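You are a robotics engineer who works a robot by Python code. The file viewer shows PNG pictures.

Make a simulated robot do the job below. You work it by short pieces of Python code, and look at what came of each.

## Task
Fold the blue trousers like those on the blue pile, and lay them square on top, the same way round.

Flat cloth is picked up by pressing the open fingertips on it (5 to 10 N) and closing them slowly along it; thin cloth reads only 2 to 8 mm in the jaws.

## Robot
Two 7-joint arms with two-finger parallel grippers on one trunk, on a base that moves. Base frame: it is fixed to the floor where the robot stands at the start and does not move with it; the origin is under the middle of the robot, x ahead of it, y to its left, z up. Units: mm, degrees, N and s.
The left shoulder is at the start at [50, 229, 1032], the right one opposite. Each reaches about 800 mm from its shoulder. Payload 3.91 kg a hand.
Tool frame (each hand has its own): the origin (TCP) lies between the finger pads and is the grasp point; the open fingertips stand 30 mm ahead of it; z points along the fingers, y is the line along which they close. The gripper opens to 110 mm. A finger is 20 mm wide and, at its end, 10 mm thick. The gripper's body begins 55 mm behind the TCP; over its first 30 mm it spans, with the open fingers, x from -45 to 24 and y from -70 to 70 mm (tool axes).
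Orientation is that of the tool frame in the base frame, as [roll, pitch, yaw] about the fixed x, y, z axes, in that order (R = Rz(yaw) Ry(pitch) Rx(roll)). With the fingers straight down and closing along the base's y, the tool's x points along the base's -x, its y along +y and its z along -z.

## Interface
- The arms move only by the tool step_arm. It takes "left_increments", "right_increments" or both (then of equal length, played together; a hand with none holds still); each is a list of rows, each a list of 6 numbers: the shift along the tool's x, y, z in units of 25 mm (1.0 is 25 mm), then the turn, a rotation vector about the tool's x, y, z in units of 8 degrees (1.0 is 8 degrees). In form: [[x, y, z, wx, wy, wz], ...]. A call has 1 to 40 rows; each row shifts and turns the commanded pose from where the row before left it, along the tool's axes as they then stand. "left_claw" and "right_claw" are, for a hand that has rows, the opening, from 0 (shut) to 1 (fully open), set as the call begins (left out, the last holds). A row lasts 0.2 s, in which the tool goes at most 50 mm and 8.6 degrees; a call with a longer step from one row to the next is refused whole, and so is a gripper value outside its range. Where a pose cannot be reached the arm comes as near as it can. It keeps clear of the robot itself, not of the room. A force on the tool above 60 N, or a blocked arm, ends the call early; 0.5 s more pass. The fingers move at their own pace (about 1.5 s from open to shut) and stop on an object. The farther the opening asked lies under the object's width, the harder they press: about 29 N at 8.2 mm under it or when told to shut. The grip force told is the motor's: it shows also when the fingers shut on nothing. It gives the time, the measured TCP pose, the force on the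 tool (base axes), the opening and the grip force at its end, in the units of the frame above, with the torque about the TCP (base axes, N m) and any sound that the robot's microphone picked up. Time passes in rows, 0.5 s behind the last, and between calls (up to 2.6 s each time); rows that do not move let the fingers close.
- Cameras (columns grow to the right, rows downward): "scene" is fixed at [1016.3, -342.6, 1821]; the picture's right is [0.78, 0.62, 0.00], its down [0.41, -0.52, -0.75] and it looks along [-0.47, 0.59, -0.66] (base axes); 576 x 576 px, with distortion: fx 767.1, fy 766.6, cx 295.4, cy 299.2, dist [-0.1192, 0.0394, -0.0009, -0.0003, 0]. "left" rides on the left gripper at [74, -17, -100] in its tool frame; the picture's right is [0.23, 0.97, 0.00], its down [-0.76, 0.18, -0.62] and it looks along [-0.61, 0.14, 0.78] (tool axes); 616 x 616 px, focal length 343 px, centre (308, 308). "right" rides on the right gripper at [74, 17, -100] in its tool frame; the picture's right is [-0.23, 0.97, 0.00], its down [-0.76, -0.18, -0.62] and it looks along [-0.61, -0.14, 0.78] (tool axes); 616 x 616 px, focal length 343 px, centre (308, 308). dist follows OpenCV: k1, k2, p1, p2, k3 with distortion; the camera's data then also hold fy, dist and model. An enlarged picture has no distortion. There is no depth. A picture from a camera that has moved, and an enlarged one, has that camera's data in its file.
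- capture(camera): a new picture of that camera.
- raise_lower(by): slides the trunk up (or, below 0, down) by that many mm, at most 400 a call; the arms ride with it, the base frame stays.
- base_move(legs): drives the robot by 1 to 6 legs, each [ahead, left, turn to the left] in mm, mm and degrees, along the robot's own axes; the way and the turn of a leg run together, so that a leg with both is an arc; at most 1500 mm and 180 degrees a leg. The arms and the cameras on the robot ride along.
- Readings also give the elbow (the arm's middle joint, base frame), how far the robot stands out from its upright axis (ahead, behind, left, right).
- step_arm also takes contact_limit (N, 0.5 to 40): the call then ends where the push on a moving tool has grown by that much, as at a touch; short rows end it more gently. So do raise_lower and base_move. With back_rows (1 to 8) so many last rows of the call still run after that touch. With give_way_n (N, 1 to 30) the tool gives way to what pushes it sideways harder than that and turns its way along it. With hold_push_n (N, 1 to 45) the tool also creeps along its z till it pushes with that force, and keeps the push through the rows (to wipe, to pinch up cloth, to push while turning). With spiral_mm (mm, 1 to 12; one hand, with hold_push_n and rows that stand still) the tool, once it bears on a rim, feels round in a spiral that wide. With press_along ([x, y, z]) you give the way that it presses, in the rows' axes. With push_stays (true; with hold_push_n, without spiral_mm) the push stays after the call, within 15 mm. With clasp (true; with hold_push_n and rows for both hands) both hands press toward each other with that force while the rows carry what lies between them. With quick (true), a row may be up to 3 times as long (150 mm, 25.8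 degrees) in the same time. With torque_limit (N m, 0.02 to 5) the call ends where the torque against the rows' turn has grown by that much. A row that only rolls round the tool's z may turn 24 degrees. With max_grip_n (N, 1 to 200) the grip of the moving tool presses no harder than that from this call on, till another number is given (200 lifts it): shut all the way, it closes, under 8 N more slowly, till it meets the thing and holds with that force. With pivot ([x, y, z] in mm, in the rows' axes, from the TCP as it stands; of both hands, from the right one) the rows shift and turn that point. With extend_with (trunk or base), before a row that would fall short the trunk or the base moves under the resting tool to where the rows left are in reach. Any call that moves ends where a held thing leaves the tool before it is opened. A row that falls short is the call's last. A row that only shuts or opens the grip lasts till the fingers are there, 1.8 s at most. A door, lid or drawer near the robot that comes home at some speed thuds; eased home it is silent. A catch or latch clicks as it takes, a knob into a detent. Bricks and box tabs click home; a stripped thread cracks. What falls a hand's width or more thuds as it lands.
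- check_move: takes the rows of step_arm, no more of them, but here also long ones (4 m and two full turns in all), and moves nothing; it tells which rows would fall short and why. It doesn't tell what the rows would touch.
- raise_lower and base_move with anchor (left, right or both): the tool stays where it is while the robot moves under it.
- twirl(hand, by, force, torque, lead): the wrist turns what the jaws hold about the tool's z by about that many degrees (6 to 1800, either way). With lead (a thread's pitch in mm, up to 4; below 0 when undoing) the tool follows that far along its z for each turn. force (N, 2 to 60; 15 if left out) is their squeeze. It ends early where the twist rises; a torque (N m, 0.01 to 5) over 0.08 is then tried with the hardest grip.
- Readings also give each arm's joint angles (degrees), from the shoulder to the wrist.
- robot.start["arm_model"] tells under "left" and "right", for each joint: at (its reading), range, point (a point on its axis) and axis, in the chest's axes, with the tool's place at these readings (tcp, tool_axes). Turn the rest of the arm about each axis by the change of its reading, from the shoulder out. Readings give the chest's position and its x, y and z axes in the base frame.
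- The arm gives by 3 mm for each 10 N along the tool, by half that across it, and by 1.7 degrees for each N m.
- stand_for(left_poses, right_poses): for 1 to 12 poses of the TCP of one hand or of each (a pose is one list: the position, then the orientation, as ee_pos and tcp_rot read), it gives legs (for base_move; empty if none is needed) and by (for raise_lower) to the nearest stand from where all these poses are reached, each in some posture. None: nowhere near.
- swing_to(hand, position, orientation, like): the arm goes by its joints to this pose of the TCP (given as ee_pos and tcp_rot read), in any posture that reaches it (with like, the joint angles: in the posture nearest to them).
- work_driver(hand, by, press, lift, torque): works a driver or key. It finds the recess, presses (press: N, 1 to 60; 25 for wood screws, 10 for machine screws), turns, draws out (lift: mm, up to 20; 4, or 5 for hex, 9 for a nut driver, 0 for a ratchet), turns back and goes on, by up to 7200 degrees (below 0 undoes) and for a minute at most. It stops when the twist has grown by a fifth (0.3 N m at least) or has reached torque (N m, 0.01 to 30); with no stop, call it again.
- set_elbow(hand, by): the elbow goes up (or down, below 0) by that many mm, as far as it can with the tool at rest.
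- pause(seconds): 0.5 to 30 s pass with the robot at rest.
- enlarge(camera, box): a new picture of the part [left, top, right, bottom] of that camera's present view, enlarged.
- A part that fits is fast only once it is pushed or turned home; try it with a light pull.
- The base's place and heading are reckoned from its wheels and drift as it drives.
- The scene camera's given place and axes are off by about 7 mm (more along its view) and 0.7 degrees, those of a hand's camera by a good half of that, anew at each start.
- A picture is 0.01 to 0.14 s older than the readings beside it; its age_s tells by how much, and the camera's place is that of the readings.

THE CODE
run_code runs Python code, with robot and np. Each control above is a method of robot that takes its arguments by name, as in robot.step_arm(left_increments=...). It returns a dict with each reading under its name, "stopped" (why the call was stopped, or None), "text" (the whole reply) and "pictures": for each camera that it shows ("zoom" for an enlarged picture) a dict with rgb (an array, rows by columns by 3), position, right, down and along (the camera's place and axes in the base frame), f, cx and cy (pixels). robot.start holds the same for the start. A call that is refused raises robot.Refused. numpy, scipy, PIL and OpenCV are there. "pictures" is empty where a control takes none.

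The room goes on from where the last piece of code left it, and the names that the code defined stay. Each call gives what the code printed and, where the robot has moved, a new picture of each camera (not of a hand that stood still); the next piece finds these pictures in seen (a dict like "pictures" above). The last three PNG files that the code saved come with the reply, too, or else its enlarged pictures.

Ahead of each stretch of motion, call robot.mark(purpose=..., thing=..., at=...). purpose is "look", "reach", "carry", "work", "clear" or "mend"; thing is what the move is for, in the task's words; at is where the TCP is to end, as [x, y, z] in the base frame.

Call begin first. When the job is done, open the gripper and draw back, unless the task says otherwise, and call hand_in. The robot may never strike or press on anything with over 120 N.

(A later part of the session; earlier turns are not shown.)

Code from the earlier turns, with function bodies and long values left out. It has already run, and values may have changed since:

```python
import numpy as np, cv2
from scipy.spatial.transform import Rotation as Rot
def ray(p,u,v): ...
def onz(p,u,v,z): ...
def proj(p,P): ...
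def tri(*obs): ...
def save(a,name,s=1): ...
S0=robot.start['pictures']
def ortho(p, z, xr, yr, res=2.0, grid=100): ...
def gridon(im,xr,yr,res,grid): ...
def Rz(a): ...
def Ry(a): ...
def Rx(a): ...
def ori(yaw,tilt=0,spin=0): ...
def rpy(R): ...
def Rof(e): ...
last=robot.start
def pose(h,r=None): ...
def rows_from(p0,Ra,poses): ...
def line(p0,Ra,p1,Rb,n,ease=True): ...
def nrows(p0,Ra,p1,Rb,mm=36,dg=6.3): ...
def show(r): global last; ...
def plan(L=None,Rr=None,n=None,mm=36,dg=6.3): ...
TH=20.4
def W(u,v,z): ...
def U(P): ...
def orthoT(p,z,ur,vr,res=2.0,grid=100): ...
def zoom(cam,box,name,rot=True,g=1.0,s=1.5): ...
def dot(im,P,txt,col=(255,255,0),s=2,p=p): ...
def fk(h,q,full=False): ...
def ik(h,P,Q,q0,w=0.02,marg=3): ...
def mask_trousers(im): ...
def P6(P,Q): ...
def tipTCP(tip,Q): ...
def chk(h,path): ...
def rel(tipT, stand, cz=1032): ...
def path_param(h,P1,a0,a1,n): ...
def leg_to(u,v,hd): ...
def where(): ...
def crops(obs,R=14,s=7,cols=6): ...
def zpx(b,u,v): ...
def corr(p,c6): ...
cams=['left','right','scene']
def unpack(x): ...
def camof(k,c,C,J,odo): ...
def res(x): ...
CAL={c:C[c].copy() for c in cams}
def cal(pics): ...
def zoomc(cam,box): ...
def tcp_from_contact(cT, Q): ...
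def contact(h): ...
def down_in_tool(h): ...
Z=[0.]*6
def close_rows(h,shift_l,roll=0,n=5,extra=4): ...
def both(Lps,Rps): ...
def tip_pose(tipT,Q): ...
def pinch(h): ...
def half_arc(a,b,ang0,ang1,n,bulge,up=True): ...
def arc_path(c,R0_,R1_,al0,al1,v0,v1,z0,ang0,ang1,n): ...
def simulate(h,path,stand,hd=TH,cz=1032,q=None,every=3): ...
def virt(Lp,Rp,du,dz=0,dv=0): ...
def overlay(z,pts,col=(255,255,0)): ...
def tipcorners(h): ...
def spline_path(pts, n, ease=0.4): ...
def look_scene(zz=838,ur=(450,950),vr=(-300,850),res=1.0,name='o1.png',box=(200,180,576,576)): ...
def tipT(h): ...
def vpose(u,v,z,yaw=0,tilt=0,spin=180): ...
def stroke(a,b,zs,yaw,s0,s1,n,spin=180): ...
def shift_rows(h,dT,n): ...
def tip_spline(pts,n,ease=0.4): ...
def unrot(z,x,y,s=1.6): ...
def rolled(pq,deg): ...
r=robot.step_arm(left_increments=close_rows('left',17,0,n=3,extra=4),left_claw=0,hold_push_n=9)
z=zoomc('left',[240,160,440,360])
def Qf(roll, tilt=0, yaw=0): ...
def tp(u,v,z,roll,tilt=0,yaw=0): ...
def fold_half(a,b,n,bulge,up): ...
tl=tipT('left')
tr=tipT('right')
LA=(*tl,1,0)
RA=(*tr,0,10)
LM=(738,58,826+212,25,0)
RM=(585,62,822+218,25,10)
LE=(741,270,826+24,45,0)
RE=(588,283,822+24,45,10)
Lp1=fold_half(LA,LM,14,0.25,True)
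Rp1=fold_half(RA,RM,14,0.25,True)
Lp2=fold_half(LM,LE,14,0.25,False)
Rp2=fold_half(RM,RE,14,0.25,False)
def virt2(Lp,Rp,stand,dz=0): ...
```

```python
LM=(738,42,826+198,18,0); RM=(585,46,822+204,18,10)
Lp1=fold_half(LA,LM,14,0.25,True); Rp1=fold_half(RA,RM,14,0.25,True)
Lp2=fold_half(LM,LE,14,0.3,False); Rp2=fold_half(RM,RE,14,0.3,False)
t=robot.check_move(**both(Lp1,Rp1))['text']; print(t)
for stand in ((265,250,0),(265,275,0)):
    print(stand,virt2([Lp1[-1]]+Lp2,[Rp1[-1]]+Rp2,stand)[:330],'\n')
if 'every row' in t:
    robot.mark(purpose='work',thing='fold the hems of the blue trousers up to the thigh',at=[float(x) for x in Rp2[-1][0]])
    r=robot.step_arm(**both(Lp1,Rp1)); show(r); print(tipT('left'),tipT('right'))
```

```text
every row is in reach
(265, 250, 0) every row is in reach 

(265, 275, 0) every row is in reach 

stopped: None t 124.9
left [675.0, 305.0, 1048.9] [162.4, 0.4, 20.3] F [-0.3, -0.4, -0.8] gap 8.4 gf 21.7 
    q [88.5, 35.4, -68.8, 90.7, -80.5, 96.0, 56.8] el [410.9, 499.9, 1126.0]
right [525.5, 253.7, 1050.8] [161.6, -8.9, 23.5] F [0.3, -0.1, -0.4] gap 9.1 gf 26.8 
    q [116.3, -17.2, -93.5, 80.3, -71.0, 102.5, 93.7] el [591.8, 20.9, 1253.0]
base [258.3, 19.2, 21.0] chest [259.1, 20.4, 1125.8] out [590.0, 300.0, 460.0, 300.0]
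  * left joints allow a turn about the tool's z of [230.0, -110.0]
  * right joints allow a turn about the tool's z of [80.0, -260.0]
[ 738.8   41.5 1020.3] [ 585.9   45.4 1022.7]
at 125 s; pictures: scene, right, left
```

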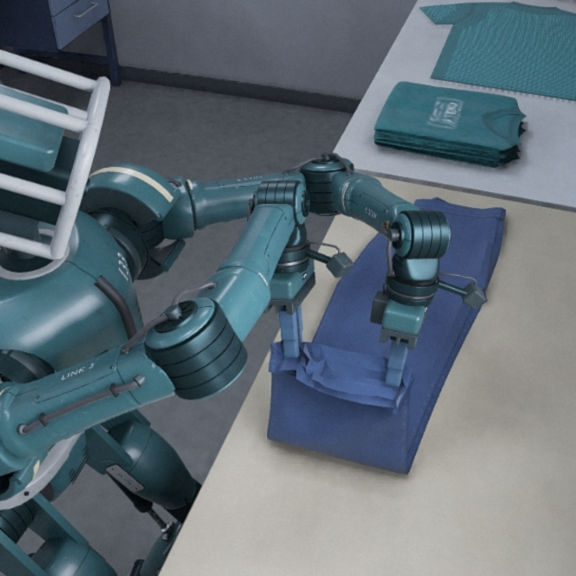

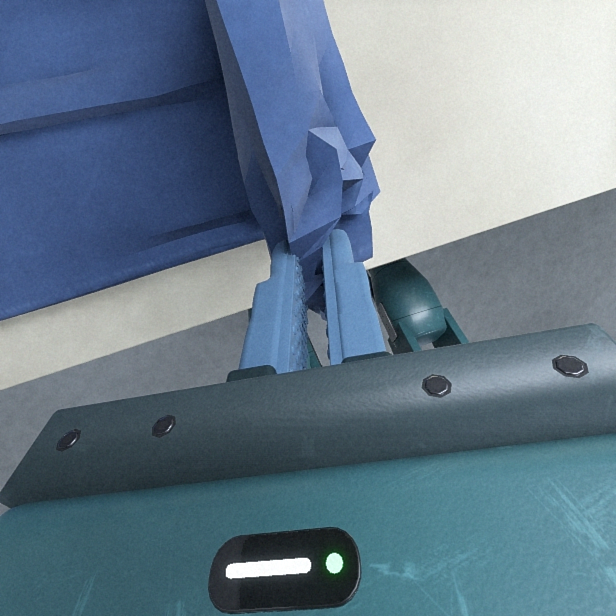

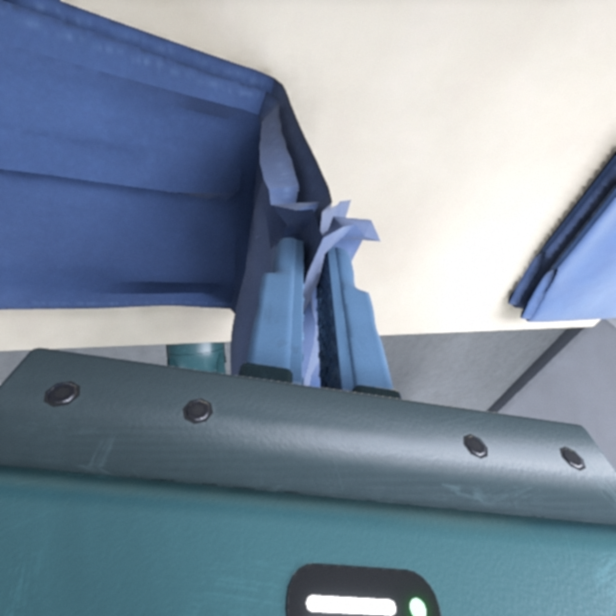

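```python
r=robot.base_move(legs=[leg_to(265,268,TH)],anchor='both'); show(r); where()
za=zoomc('scene',[240,280,460,500])
save(overlay(za,tipcorners('left')+tipcorners('right')),'a.png',1.8)
look_scene()
```

```text
stopped: None t 132.2
left [678.3, 298.9, 1048.9] [162.1, 0.7, 20.0] F [-3.1, -1.6, -0.6] gap 8.4 gf 22.5 
    q [96.7, -22.0, -75.0, 41.7, -86.8, 87.1, 64.8] el [435.9, 543.2, 1163.9]
right [530.0, 247.8, 1050.5] [161.9, -9.5, 23.2] F [3.3, 1.0, -0.1] gap 9.1 gf 26.9 
    q [118.9, 50.3, -95.5, 136.5, -77.0, 105.1, 81.9] el [540.0, -4.1, 1227.9]
base [159.8, 344.8, 20.4] chest [160.4, 341.6, 1126.9] out [570.0, 300.0, 300.0, 520.0]
base T [270.  267.5] 0.0
left tcp T [ 739.9   43.7 1048.9] tip T [ 739.5   34.5 1020.4]
right tcp T [ 583.1   47.5 1050.5] tip T [ 588.3   38.4 1022.4]
at 133 s; pictures: scene, right, left, a.png, o1.png
```

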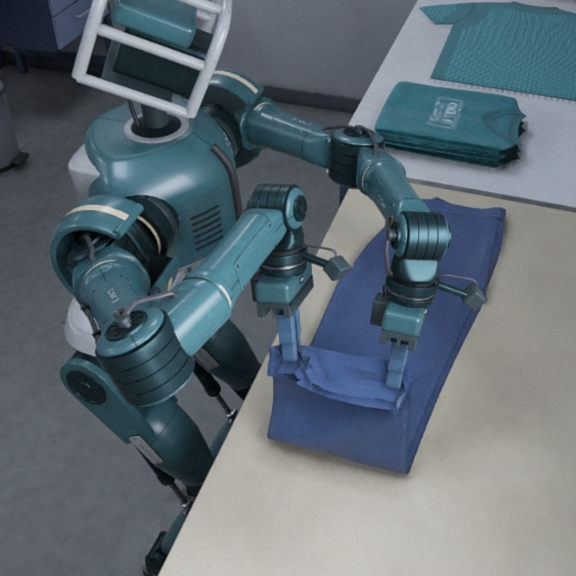

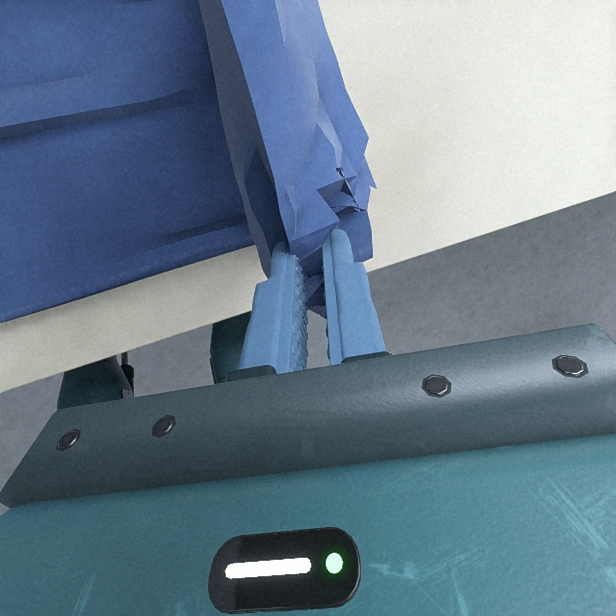

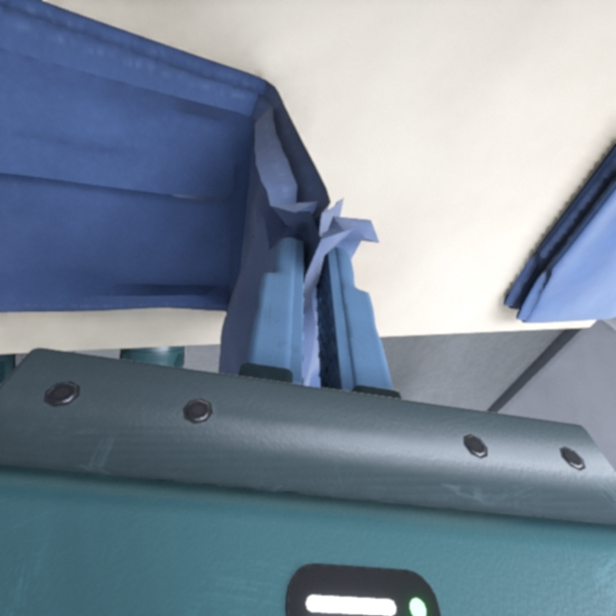

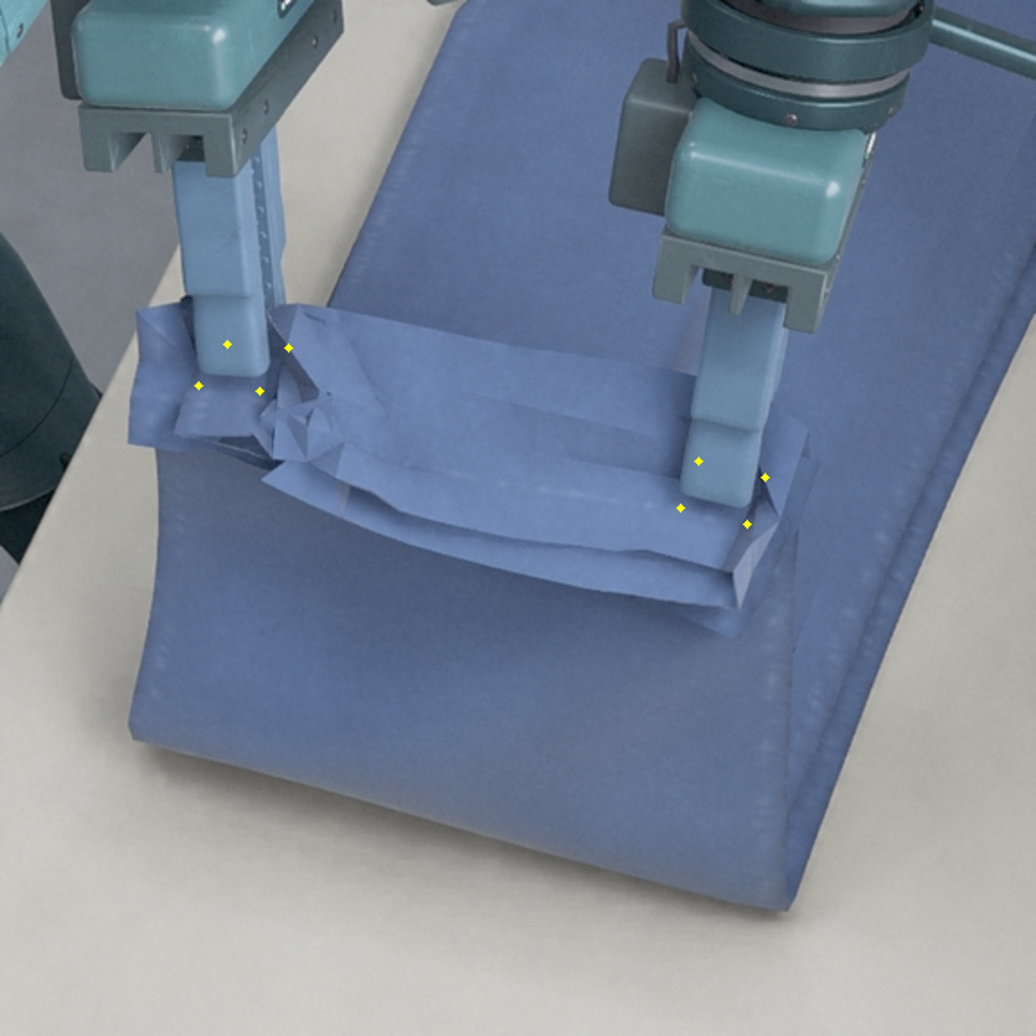

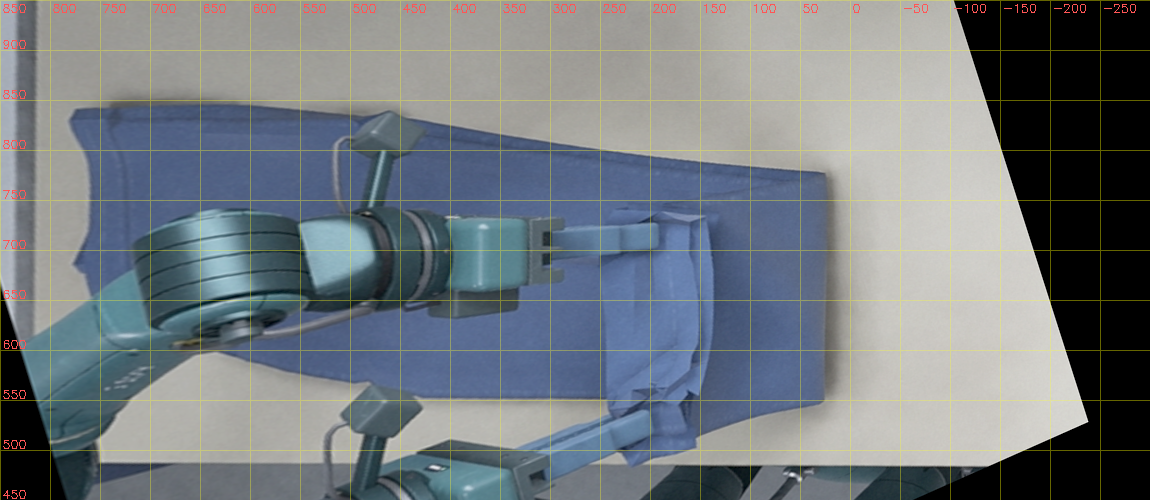

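```python
tl=tipT('left'); tr=tipT('right')
LE=(739,268,826+26,45,0); RE=(590,278,822+26,45,10)
Lp2=fold_half((*tl,18,0),LE,14,0.3,False); Rp2=fold_half((*tr,18,10),RE,14,0.3,False)
kw=both(Lp2,Rp2); t=robot.check_move(**kw)['text']; print(t)
if 'every row' in t:
    r=robot.step_arm(**kw); show(r); print(tipT('left'),tipT('right'))
    za=zoomc('scene',[260,260,480,480]); save(overlay(za,[]),'a.png',1.8)
    look_scene()
```

```text
every row is in reach
stopped: None t 137.0
left [591.7, 529.6, 872.9] [134.8, 0.0, 20.6] F [1.0, -1.4, 0.5] gap 8.0 gf 21.2 
    q [59.3, 36.0, -70.3, 95.1, -84.9, 56.7, 46.5] el [285.9, 810.0, 1001.9]
right [444.1, 484.7, 868.6] [134.4, -7.0, 27.3] F [-0.8, 0.0, 0.3] gap 8.6 gf 25.2 
    q [95.8, -23.6, -118.7, 84.3, -80.5, 105.9, 99.7] el [496.9, 371.0, 1148.1]
base [159.7, 344.8, 20.4] chest [160.6, 341.9, 1129.8] out [570.0, 300.0, 470.0, 300.0]
  * left joints allow a turn about the tool's z of [220.0, -120.0]
  * right joints allow a turn about the tool's z of [70.0, -270.0]
[739.3 268.8 851.8] [590.3 278.5 847.8]
at 138 s; pictures: scene, right, left, a.png, o1.png
```

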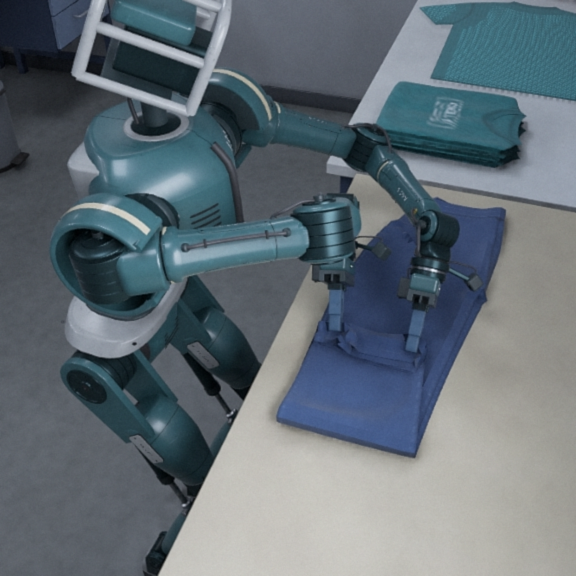

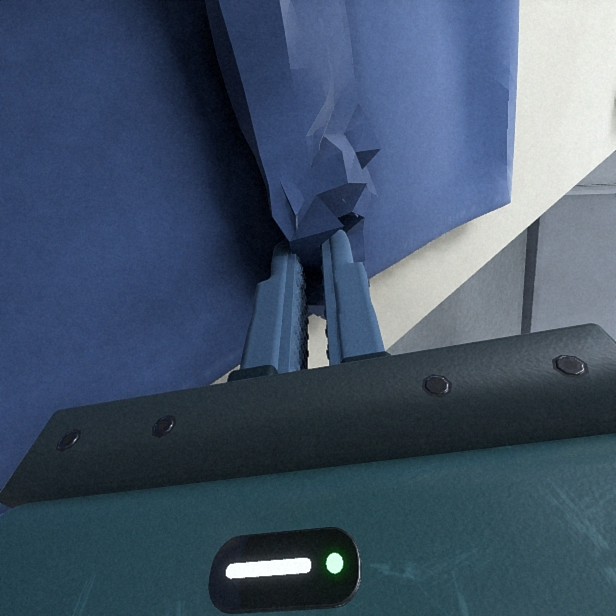

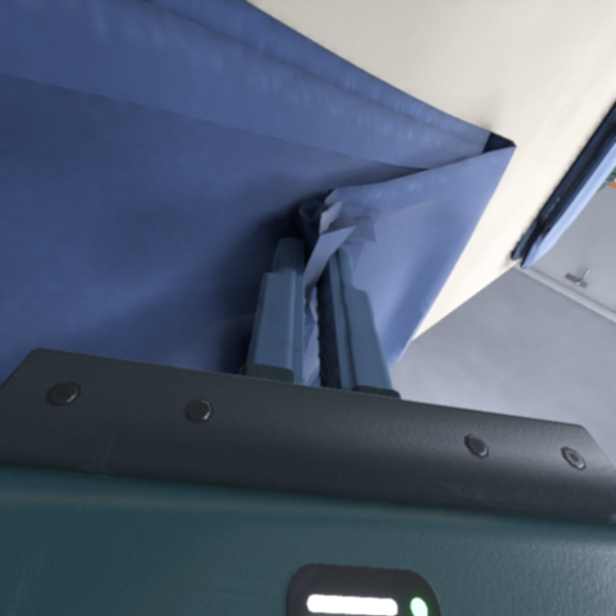

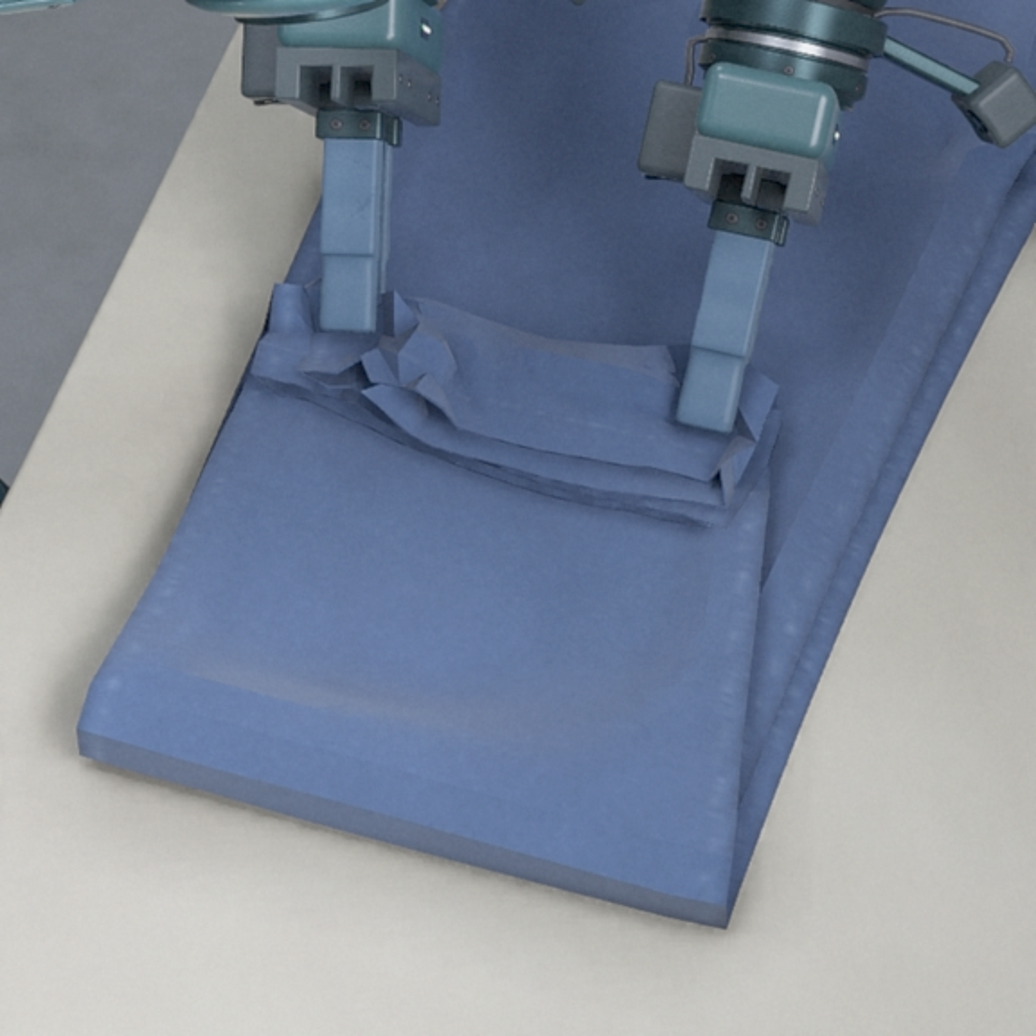

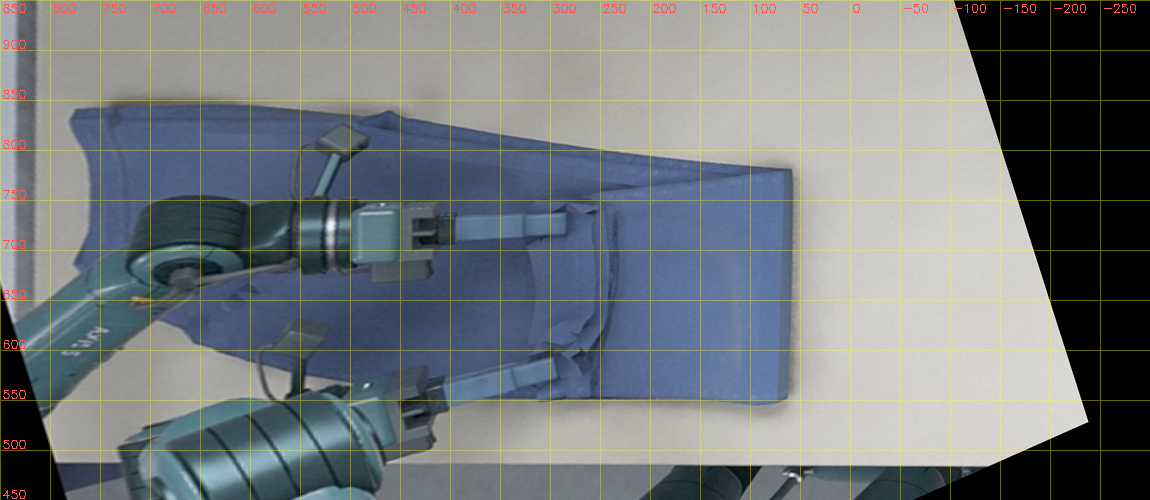

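```python
def tp_spline(pts,n,ease=0.3):
    from scipy.interpolate import PchipInterpolator
    A=np.array(pts,float); d=np.r_[0,np.cumsum(np.maximum(np.linalg.norm(np.diff(A[:,:3],axis=0),axis=1),3*np.abs(np.diff(A[:,3:],axis=0)).max(1))+1e-6)]
    f=PchipInterpolator(d/d[-1],A)
    return [tp(*f((1-ease)*t+ease*(3*t*t-2*t**3))) for t in np.arange(1,n+1)/n]
tl=tipT('left'); tr=tipT('right'); n=12
Lp=[pose('left')]+tp_spline([(*tl,45,0),(739,298,868,42,0),(737,285,900,28,0),(730,225,895,8,0),(728,198,872,0,0)],n)
Rp=[pose('right')]+tp_spline([(*tr,45,10),(588,300,866,40,10),(586,285,898,26,10),(586,225,893,8,10),(586,200,868,0,10)],n)
kw=both(Lp,Rp); t=robot.check_move(**kw)['text']; print(t)
if 'every row' in t:
    robot.mark(purpose='clear',thing='hems of the blue trousers',at=[float(x) for x in Rp[-1][0]])
    r=robot.step_arm(**kw,left_claw=0.3,right_claw=0.3); show(r); print(tipT('left'),tipT('right'))
    za=zoomc('scene',[260,260,480,480]); save(overlay(za,[]),'a.png',1.8)
    look_scene()
```

```text
every row is in reach
stopped: None t 141.2
left [613.2, 439.5, 902.2] [-179.8, -0.1, 20.3] F [0.1, 0.1, 0.0] gap 33.0 gf 0.1 
    q [83.1, 1.8, -87.4, 76.4, -97.5, 90.9, 74.6] el [422.0, 670.0, 1091.0]
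right [474.9, 389.3, 897.3] [-179.8, -9.8, 20.6] F [-0.5, 0.2, 0.2] gap 32.6 gf 0.1 
    q [98.2, 26.4, -107.2, 131.9, -103.3, 77.5, 106.6] el [594.1, 128.0, 1163.1]
base [159.7, 344.8, 20.4] chest [160.3, 342.1, 1128.0] out [560.0, 300.0, 300.0, 410.0]
  * left joints allow a turn about the tool's z of [240.0, -100.0]
  * right joints allow a turn about the tool's z of [70.0, -280.0]
[728.  198.3 872.2] [585.9 199.5 867.7]
at 141 s; pictures: scene, right, left, a.png, o1.png
```

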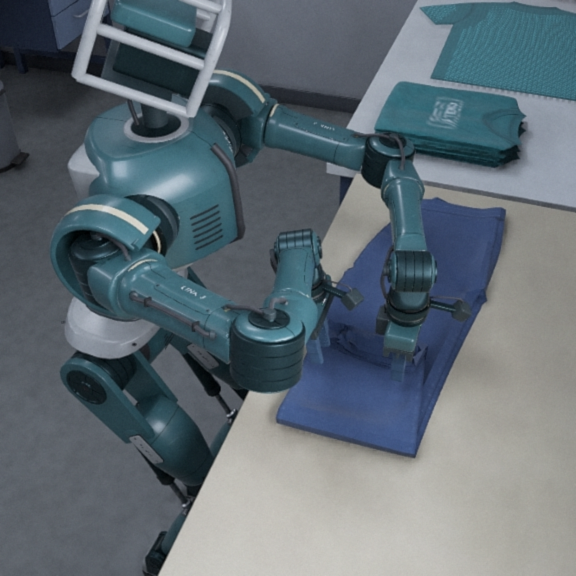

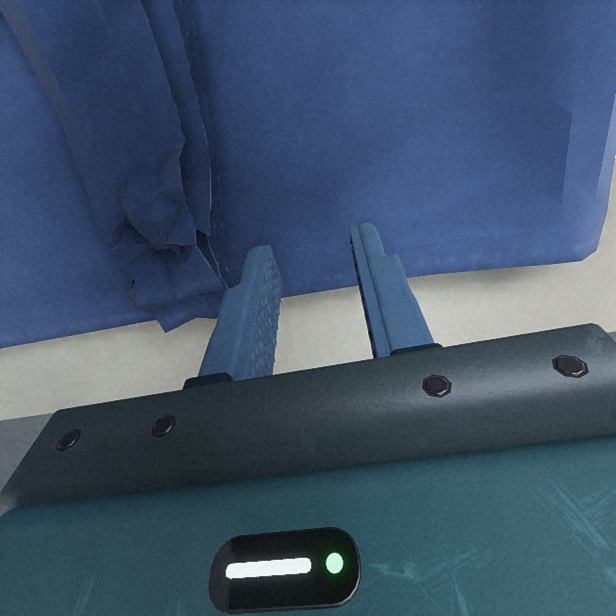

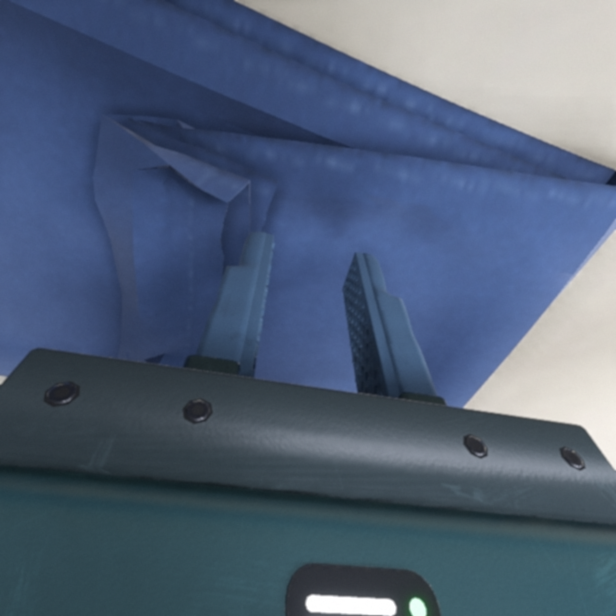

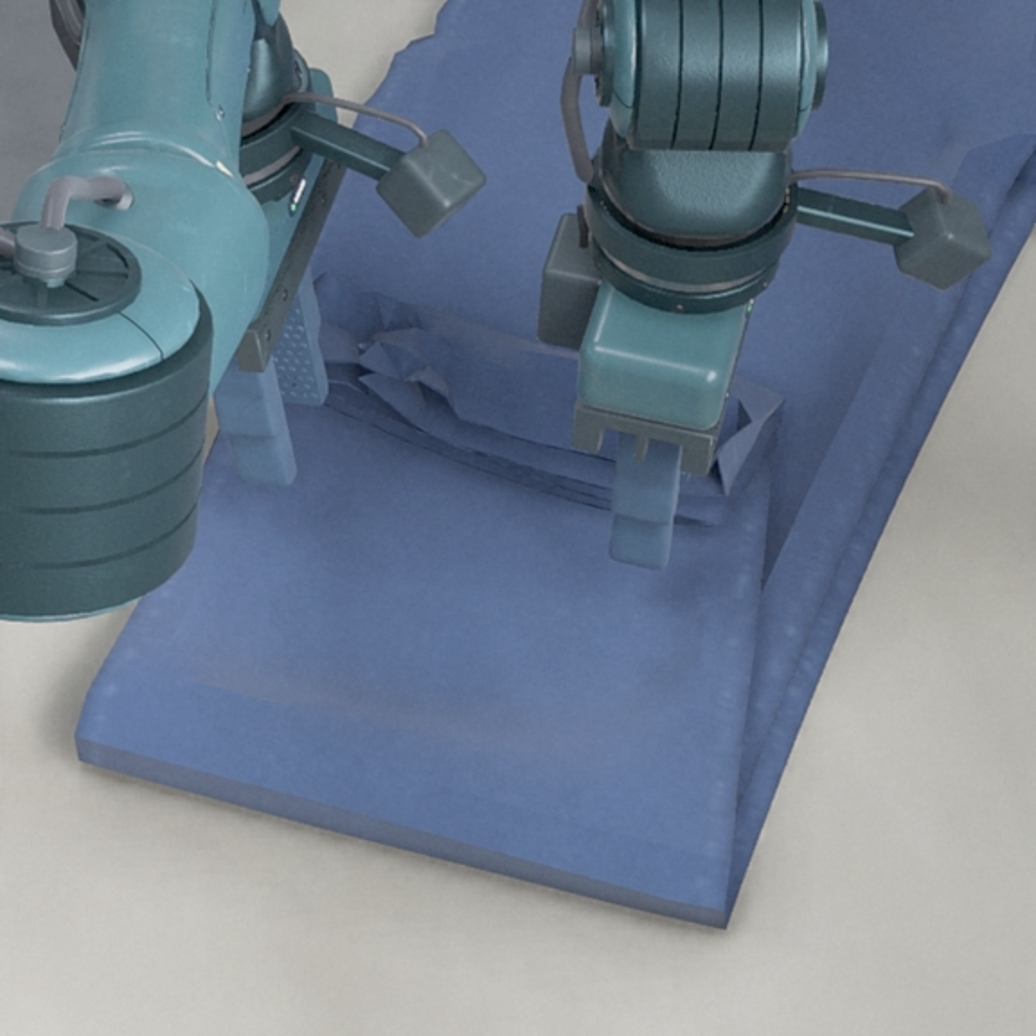

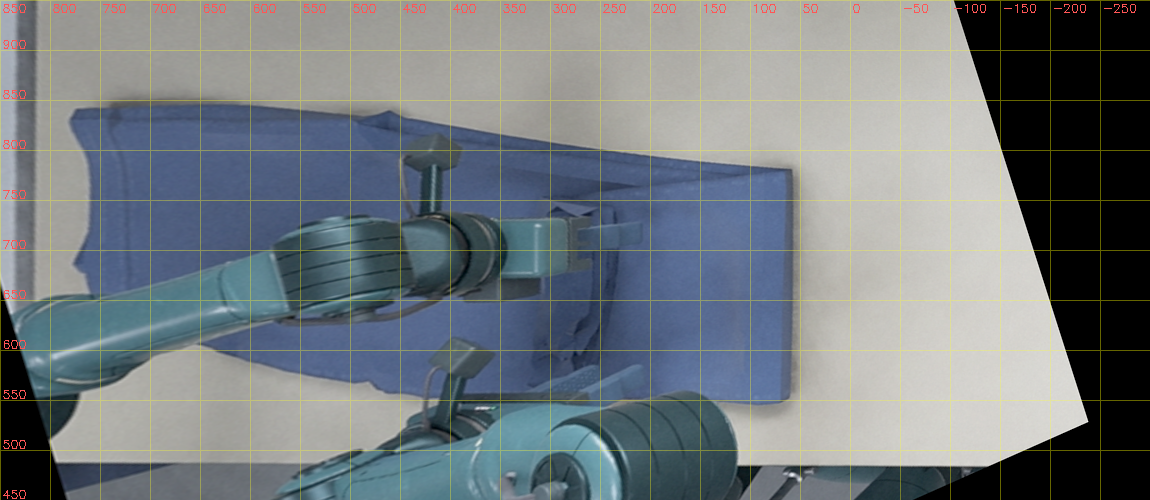

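```python
robot.mark(purpose='work',thing='smooth the hem edge of the blue trousers',at=[float(x) for x in tp(586,345,845,0,9)[0]])
r=robot.step_arm(**plan(tp(728,203,841,0,0),tp(586,208,838,0,9),n=3),left_claw=0.03,right_claw=0.03); show(r)
r=robot.step_arm(left_increments=[Z]*8,right_increments=[Z]*8,hold_push_n=2.5); show(r); print(tipT('left'),tipT('right'))
```

```text
stopped: None t 142.6
left [611.7, 442.9, 870.9] [180.0, 0.3, 20.3] F [0.3, 0.1, 0.4] gap 3.2 gf 0.0 
    q [80.2, 2.4, -89.3, 75.9, -99.3, 88.1, 73.9] el [418.9, 672.9, 1075.0]
right [472.8, 397.8, 868.1] [-179.8, -9.4, 20.6] F [-0.3, 0.0, 0.1] gap 3.2 gf 0.1 
    q [94.3, 23.8, -109.7, 129.1, -107.9, 76.1, 107.7] el [596.0, 141.9, 1143.0]
base [159.7, 344.8, 20.4] chest [160.4, 341.8, 1127.9] out [560.0, 300.0, 300.0, 400.0]
  * left joints allow a turn about the tool's z of [240.0, -100.0]
  * right joints allow a turn about the tool's z of [70.0, -280.0]
stopped: None t 144.6
left [611.5, 443.1, 866.0] [-179.9, 0.3, 20.3] F [0.2, 0.1, 1.9] gap 3.1 gf 0.0 
    q [79.8, 2.3, -89.6, 75.6, -99.6, 87.6, 73.8] el [417.9, 672.0, 1073.0]
right [472.9, 398.3, 862.6] [-179.8, -9.4, 20.6] F [-0.2, -0.4, 0.7] gap 3.2 gf 0.0 
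    q [93.6, 23.7, -110.2, 128.7, -108.8, 75.8, 107.8] el [595.9, 143.0, 1139.1]
base [159.7, 344.8, 20.4] chest [160.2, 341.8, 1128.0] out [560.0, 300.0, 300.0, 400.0]
  * left joints allow a turn about the tool's z of [240.0, -100.0]
  * right joints allow a turn about the tool's z of [70.0, -290.0]
[727.4 202.2 836. ] [587.  208.6 833. ]
at 145 s; pictures: scene, right, left
```

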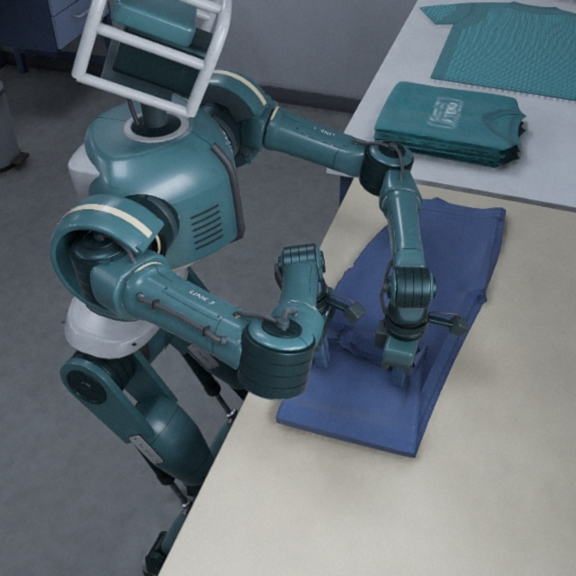

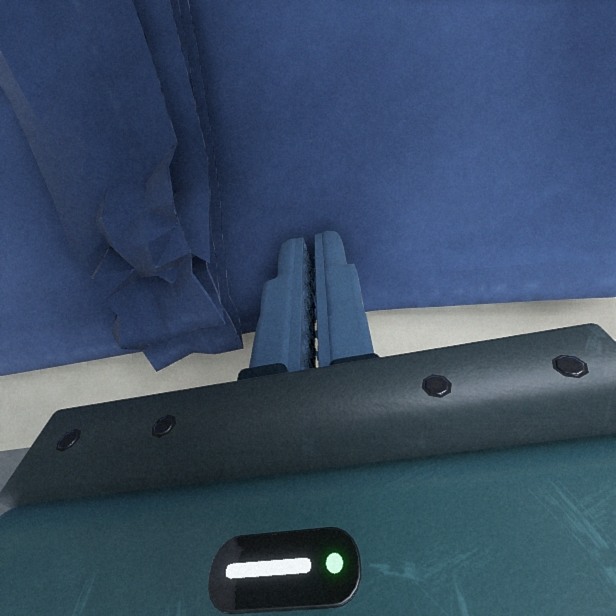

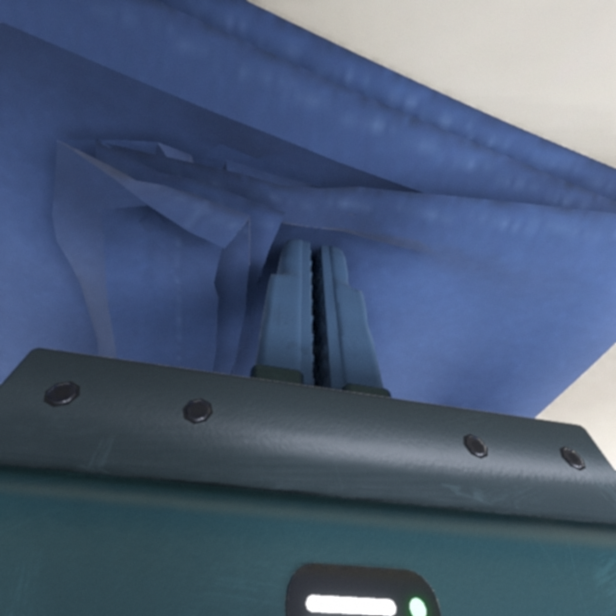

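```python
def strokev(u,v0,v1,z0,rise,n,tilt=0,knee=0.55):
    return [tp(u,v0+(v1-v0)*s,z0+rise*max(0,(s-knee)/(1-knee)),0,tilt) for s in np.arange(0,n+1)/n]
Lp=strokev(727.4,202,335,840.3,10,9)+[tp(727,347,866,0),tp(727,350,890,0),tp(727,345,915,0)]
Rp=strokev(587,208.6,338,836.5,10,9,9.4)+[tp(586,348,862,0,9),tp(585,345,886,0,9),tp(584,330,911,0,9)]
kw=both(Lp,Rp); t=robot.check_move(**kw)['text']; print(t)
if 'every row' in t:
    r=robot.step_arm(**kw); show(r); print(tipT('left'),tipT('right'))
    za=zoomc('scene',[260,260,480,480]); save(overlay(za,[]),'a.png',1.8)
    look_scene()
```

```text
every row is in reach
stopped: None t 147.6
left [561.2, 576.6, 944.9] [180.0, -0.1, 20.2] F [0.3, 0.0, -0.1] gap 3.2 gf 0.0 
    q [86.6, 27.8, -84.4, 97.5, -92.5, 94.4, 69.6] el [351.0, 791.0, 1113.0]
right [428.9, 511.1, 939.9] [179.9, -9.1, 20.2] F [-0.6, 0.0, 0.2] gap 3.2 gf 0.0 
    q [97.5, 2.1, -95.6, 111.8, -93.6, 85.4, 109.7] el [571.8, 256.9, 1166.0]
base [159.7, 344.8, 20.4] chest [160.4, 341.8, 1127.7] out [560.0, 300.0, 420.0, 300.0]
  * left joints allow a turn about the tool's z of [240.0, -100.0]
  * right joints allow a turn about the tool's z of [60.0, -280.0]
[727.  344.8 914.9] [584.9 329.5 910.3]
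at 148 s; pictures: scene, right, left, a.png, o1.png
```

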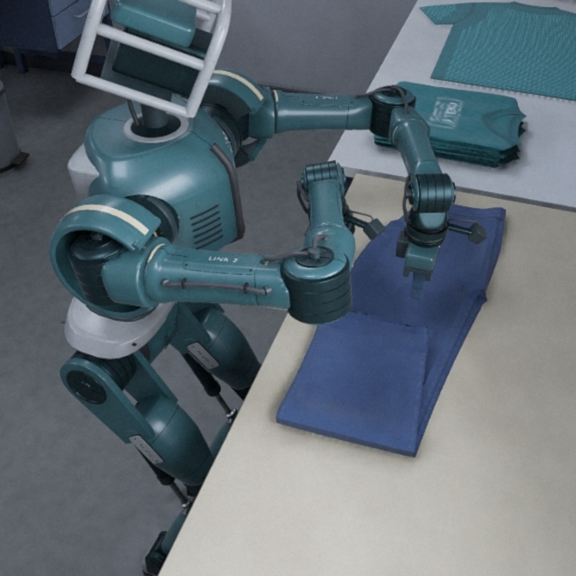

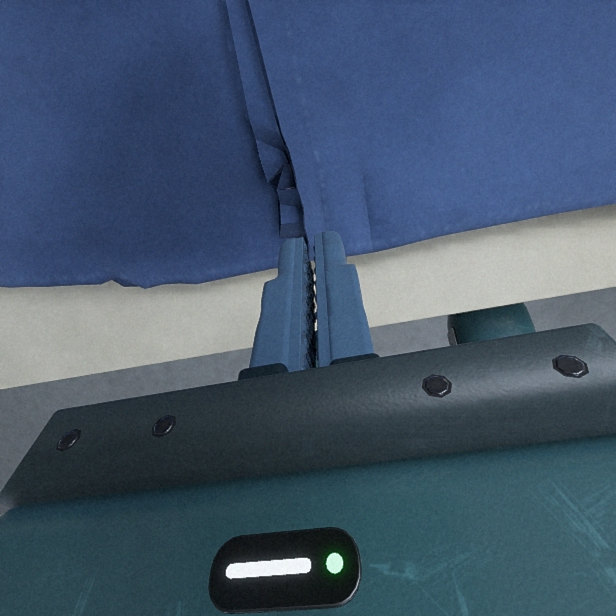

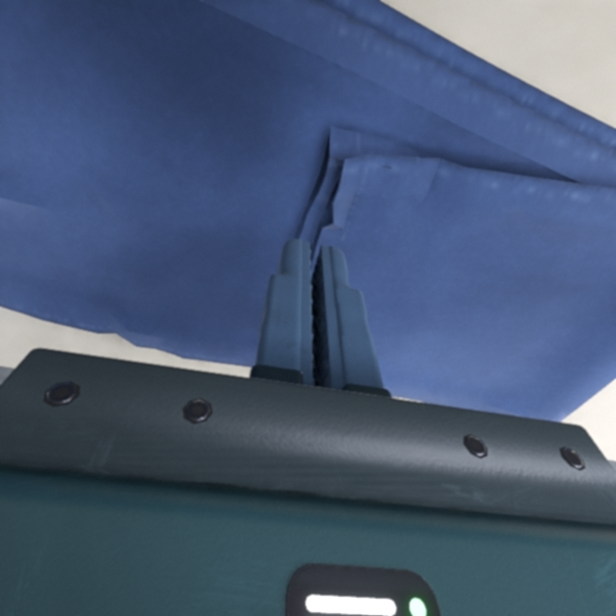

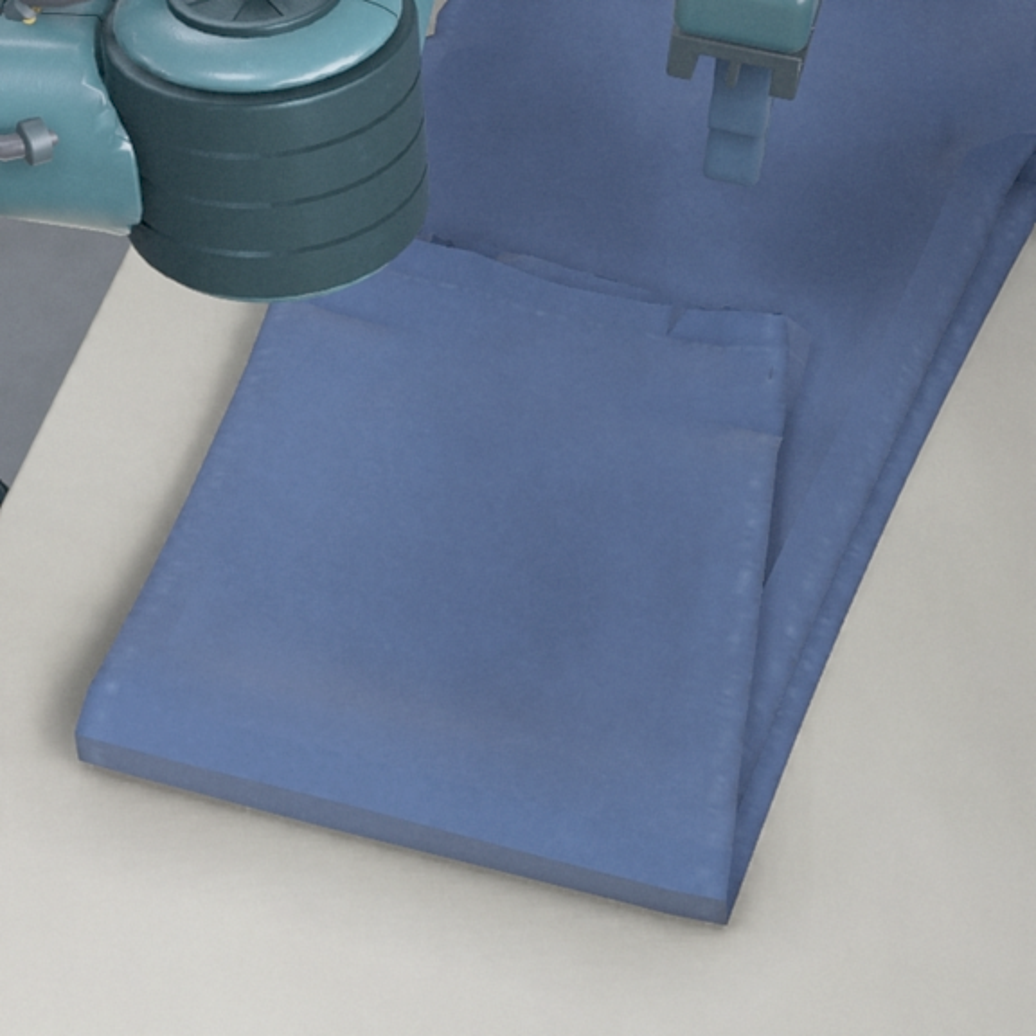

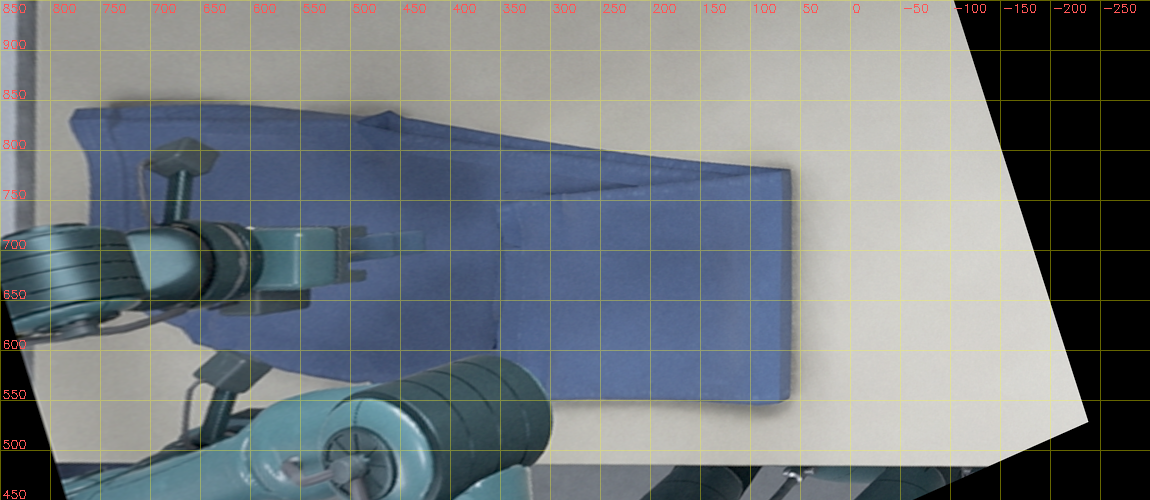

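```python
c0=corr(S0['left'],CAL['left']); r0=corr(S0['right'],CAL['right'])
print('left end: foot corners',[U(onz(c0,u,v,0)) for u,v in((474,76),(471,92),(516,35),(513,53))])
print('right end: foot',[U(onz(r0,u,v,0)) for u,v in((207,201),(213,210),(72,335),(77,340))])
save(255*(c0['rgb'][0:200,416:616]/255)**0.6,'a.png',4)
z=zoomc('scene',[40,330,286,576]); im=(255*(z['rgb']/255)**0.6).astype(np.uint8).copy()
b=U([*last['robot x, y, heading'][:2],0])
for du in(100,200,300):
    for zz in(400,500,600):
        u,v=proj(z,W(b[0]+du,b[1]-150,zz))[0]; cv2.circle(im,(int(u),int(v)),2,(255,255,0),-1); cv2.putText(im,f'{du},{zz}',(int(u)+3,int(v)),0,0.35,(255,255,0),1)
save(im,'b.png',1.6)
```

```text
left end: foot corners [array([529.5, 783.8,   0. ]), array([567.8, 781.5,   0. ]), array([451.9, 879.4,   0. ]), array([490.7, 880.4,   0. ])]
right end: foot [array([ 508.2, -662.6,   -0. ]), array([ 545.1, -668. ,    0. ]), array([  632.2, -1670.2,     0. ]), array([  665.4, -1679.8,     0. ])]
at 148 s; pictures: a.png, b.png
```

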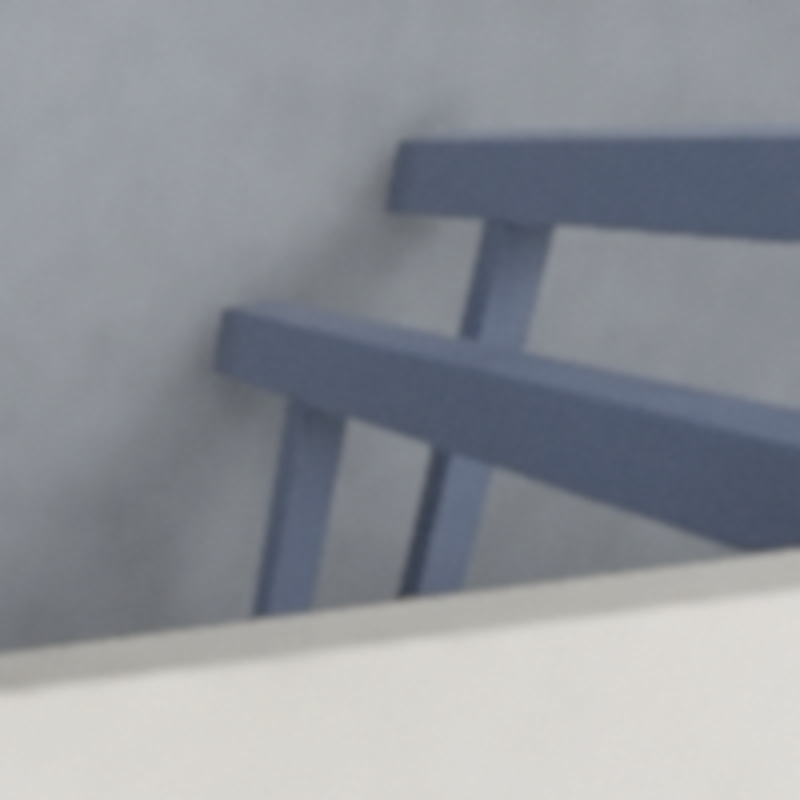

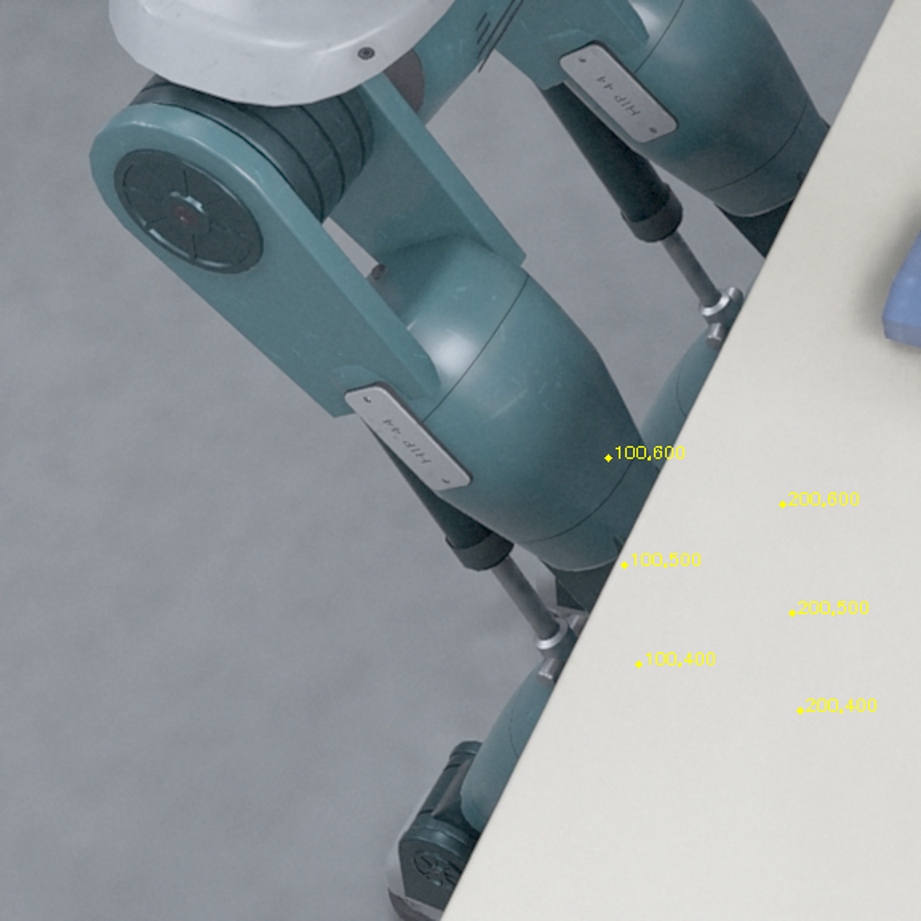

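```python
L0=(822,725,830,0,10); R0_=(702,725,827,0,28)
L1=(815,560,990,0,10); R1=(697,560,987,0,28)
L2=(806,220,990,0,10); R2=(688,220,987,0,28)
L3=(803,108,856,-14,10); R3=(685,108,853,-14,28)
print(virt2([tp(780,700,900,0,5),tp(*L0)]+fold_half(L0,L1,5,0.2,True),[tp(640,690,900,0,20),tp(*R0_)]+fold_half(R0_,R1,5,0.2,True),(280,555,0)))
print(virt2([tp(*L2)]+fold_half(L2,L3,5,0.2,False),[tp(*R2)]+fold_half(R2,R3,5,0.2,False),(280,215,0)))
```

```text
every row is in reach
every row is in reach
at 148 s; pictures: scene
```

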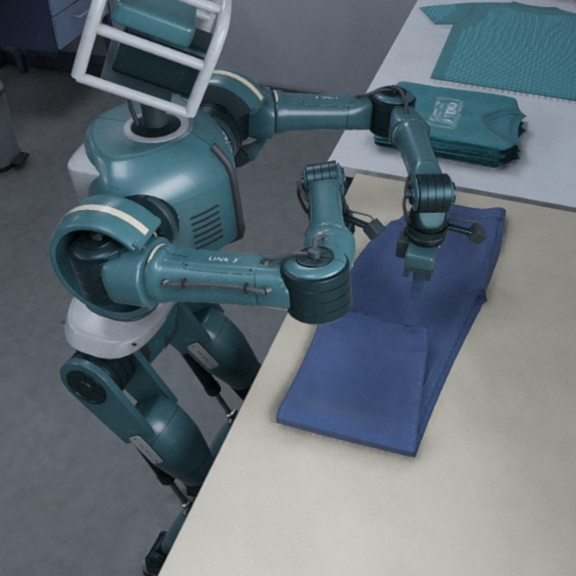

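```python
robot.mark(purpose='reach',thing='waistband of the blue trousers',at=[float(x) for x in tp(*R0_)[0]])
r=robot.base_move(legs=[leg_to(276,548,TH)]); show(r); where()
kw=plan(tp(822,722,880,0,10),tp(698,722,877,0,28),n=6)
t=robot.check_move(**kw)['text']; print(t)
if 'every row' in t and not r['stopped']:
    r=robot.step_arm(**kw,left_claw=0.5,right_claw=0.5); show(r); print(tipT('left'),tipT('right'))
    S21=cal({c:robot.capture(camera=c)['pictures'][c] for c in cams})
    a=orthoT(S21['left'],834,(600,900),(620,830),0.4,20); b=orthoT(S21['right'],830,(600,900),(620,830),0.4,20)
    save(255*(np.hstack([a,b])/255)**0.75,'o1.png')
```

```text
stopped: None t 150.8
left [465.2, 851.3, 944.2] [180.0, 0.0, 20.2] F [0.2, -0.2, 0.0] gap 3.2 gf 0.0 
    q [86.5, 27.8, -84.4, 97.5, -92.6, 94.3, 69.6] el [255.1, 1066.0, 1112.1]
right [332.5, 786.4, 939.3] [179.8, -9.0, 20.1] F [-0.3, -0.5, 0.2] gap 3.2 gf 0.0 
    q [97.5, 2.0, -95.7, 111.6, -93.5, 85.4, 109.7] el [476.0, 533.0, 1166.1]
base [61.9, 619.3, 20.1] chest [64.0, 617.0, 1127.7] out [560.0, 300.0, 420.0, 300.0]
base T [273.9 558.9] -0.3
left tcp T [732.8 635.8 944.2] tip T [732.8 635.8 914.2]
right tcp T [585.8 621.2 939.3] tip T [590.5 621.  909.7]
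every row is in reach
stopped: None t 153.1
left [513.8, 961.9, 909.5] [180.0, -9.8, 20.2] F [0.6, -0.2, 0.0] gap 54.5 gf 0.0 
    q [83.6, 36.2, -86.2, 89.1, -103.1, 83.9, 53.3] el [219.8, 1096.2, 1099.1]
right [388.8, 914.0, 903.5] [-180.0, -28.2, 20.4] F [-0.5, -0.1, 0.5] gap 54.5 gf 0.1 
    q [95.6, -16.6, -105.1, 83.7, -110.9, 79.8, 104.7] el [425.9, 619.0, 1151.0]
base [61.8, 619.6, 20.1] chest [63.8, 617.5, 1127.7] out [620.0, 300.0, 460.0, 300.0]
  * left joints allow a turn about the tool's z of [220.0, -120.0]
  * right joints allow a turn about the tool's z of [100.0, -280.0]
[822.  722.5 879.9] [697.2 721.2 877.1]
at 153 s; pictures: scene, right, left, o1.png
```

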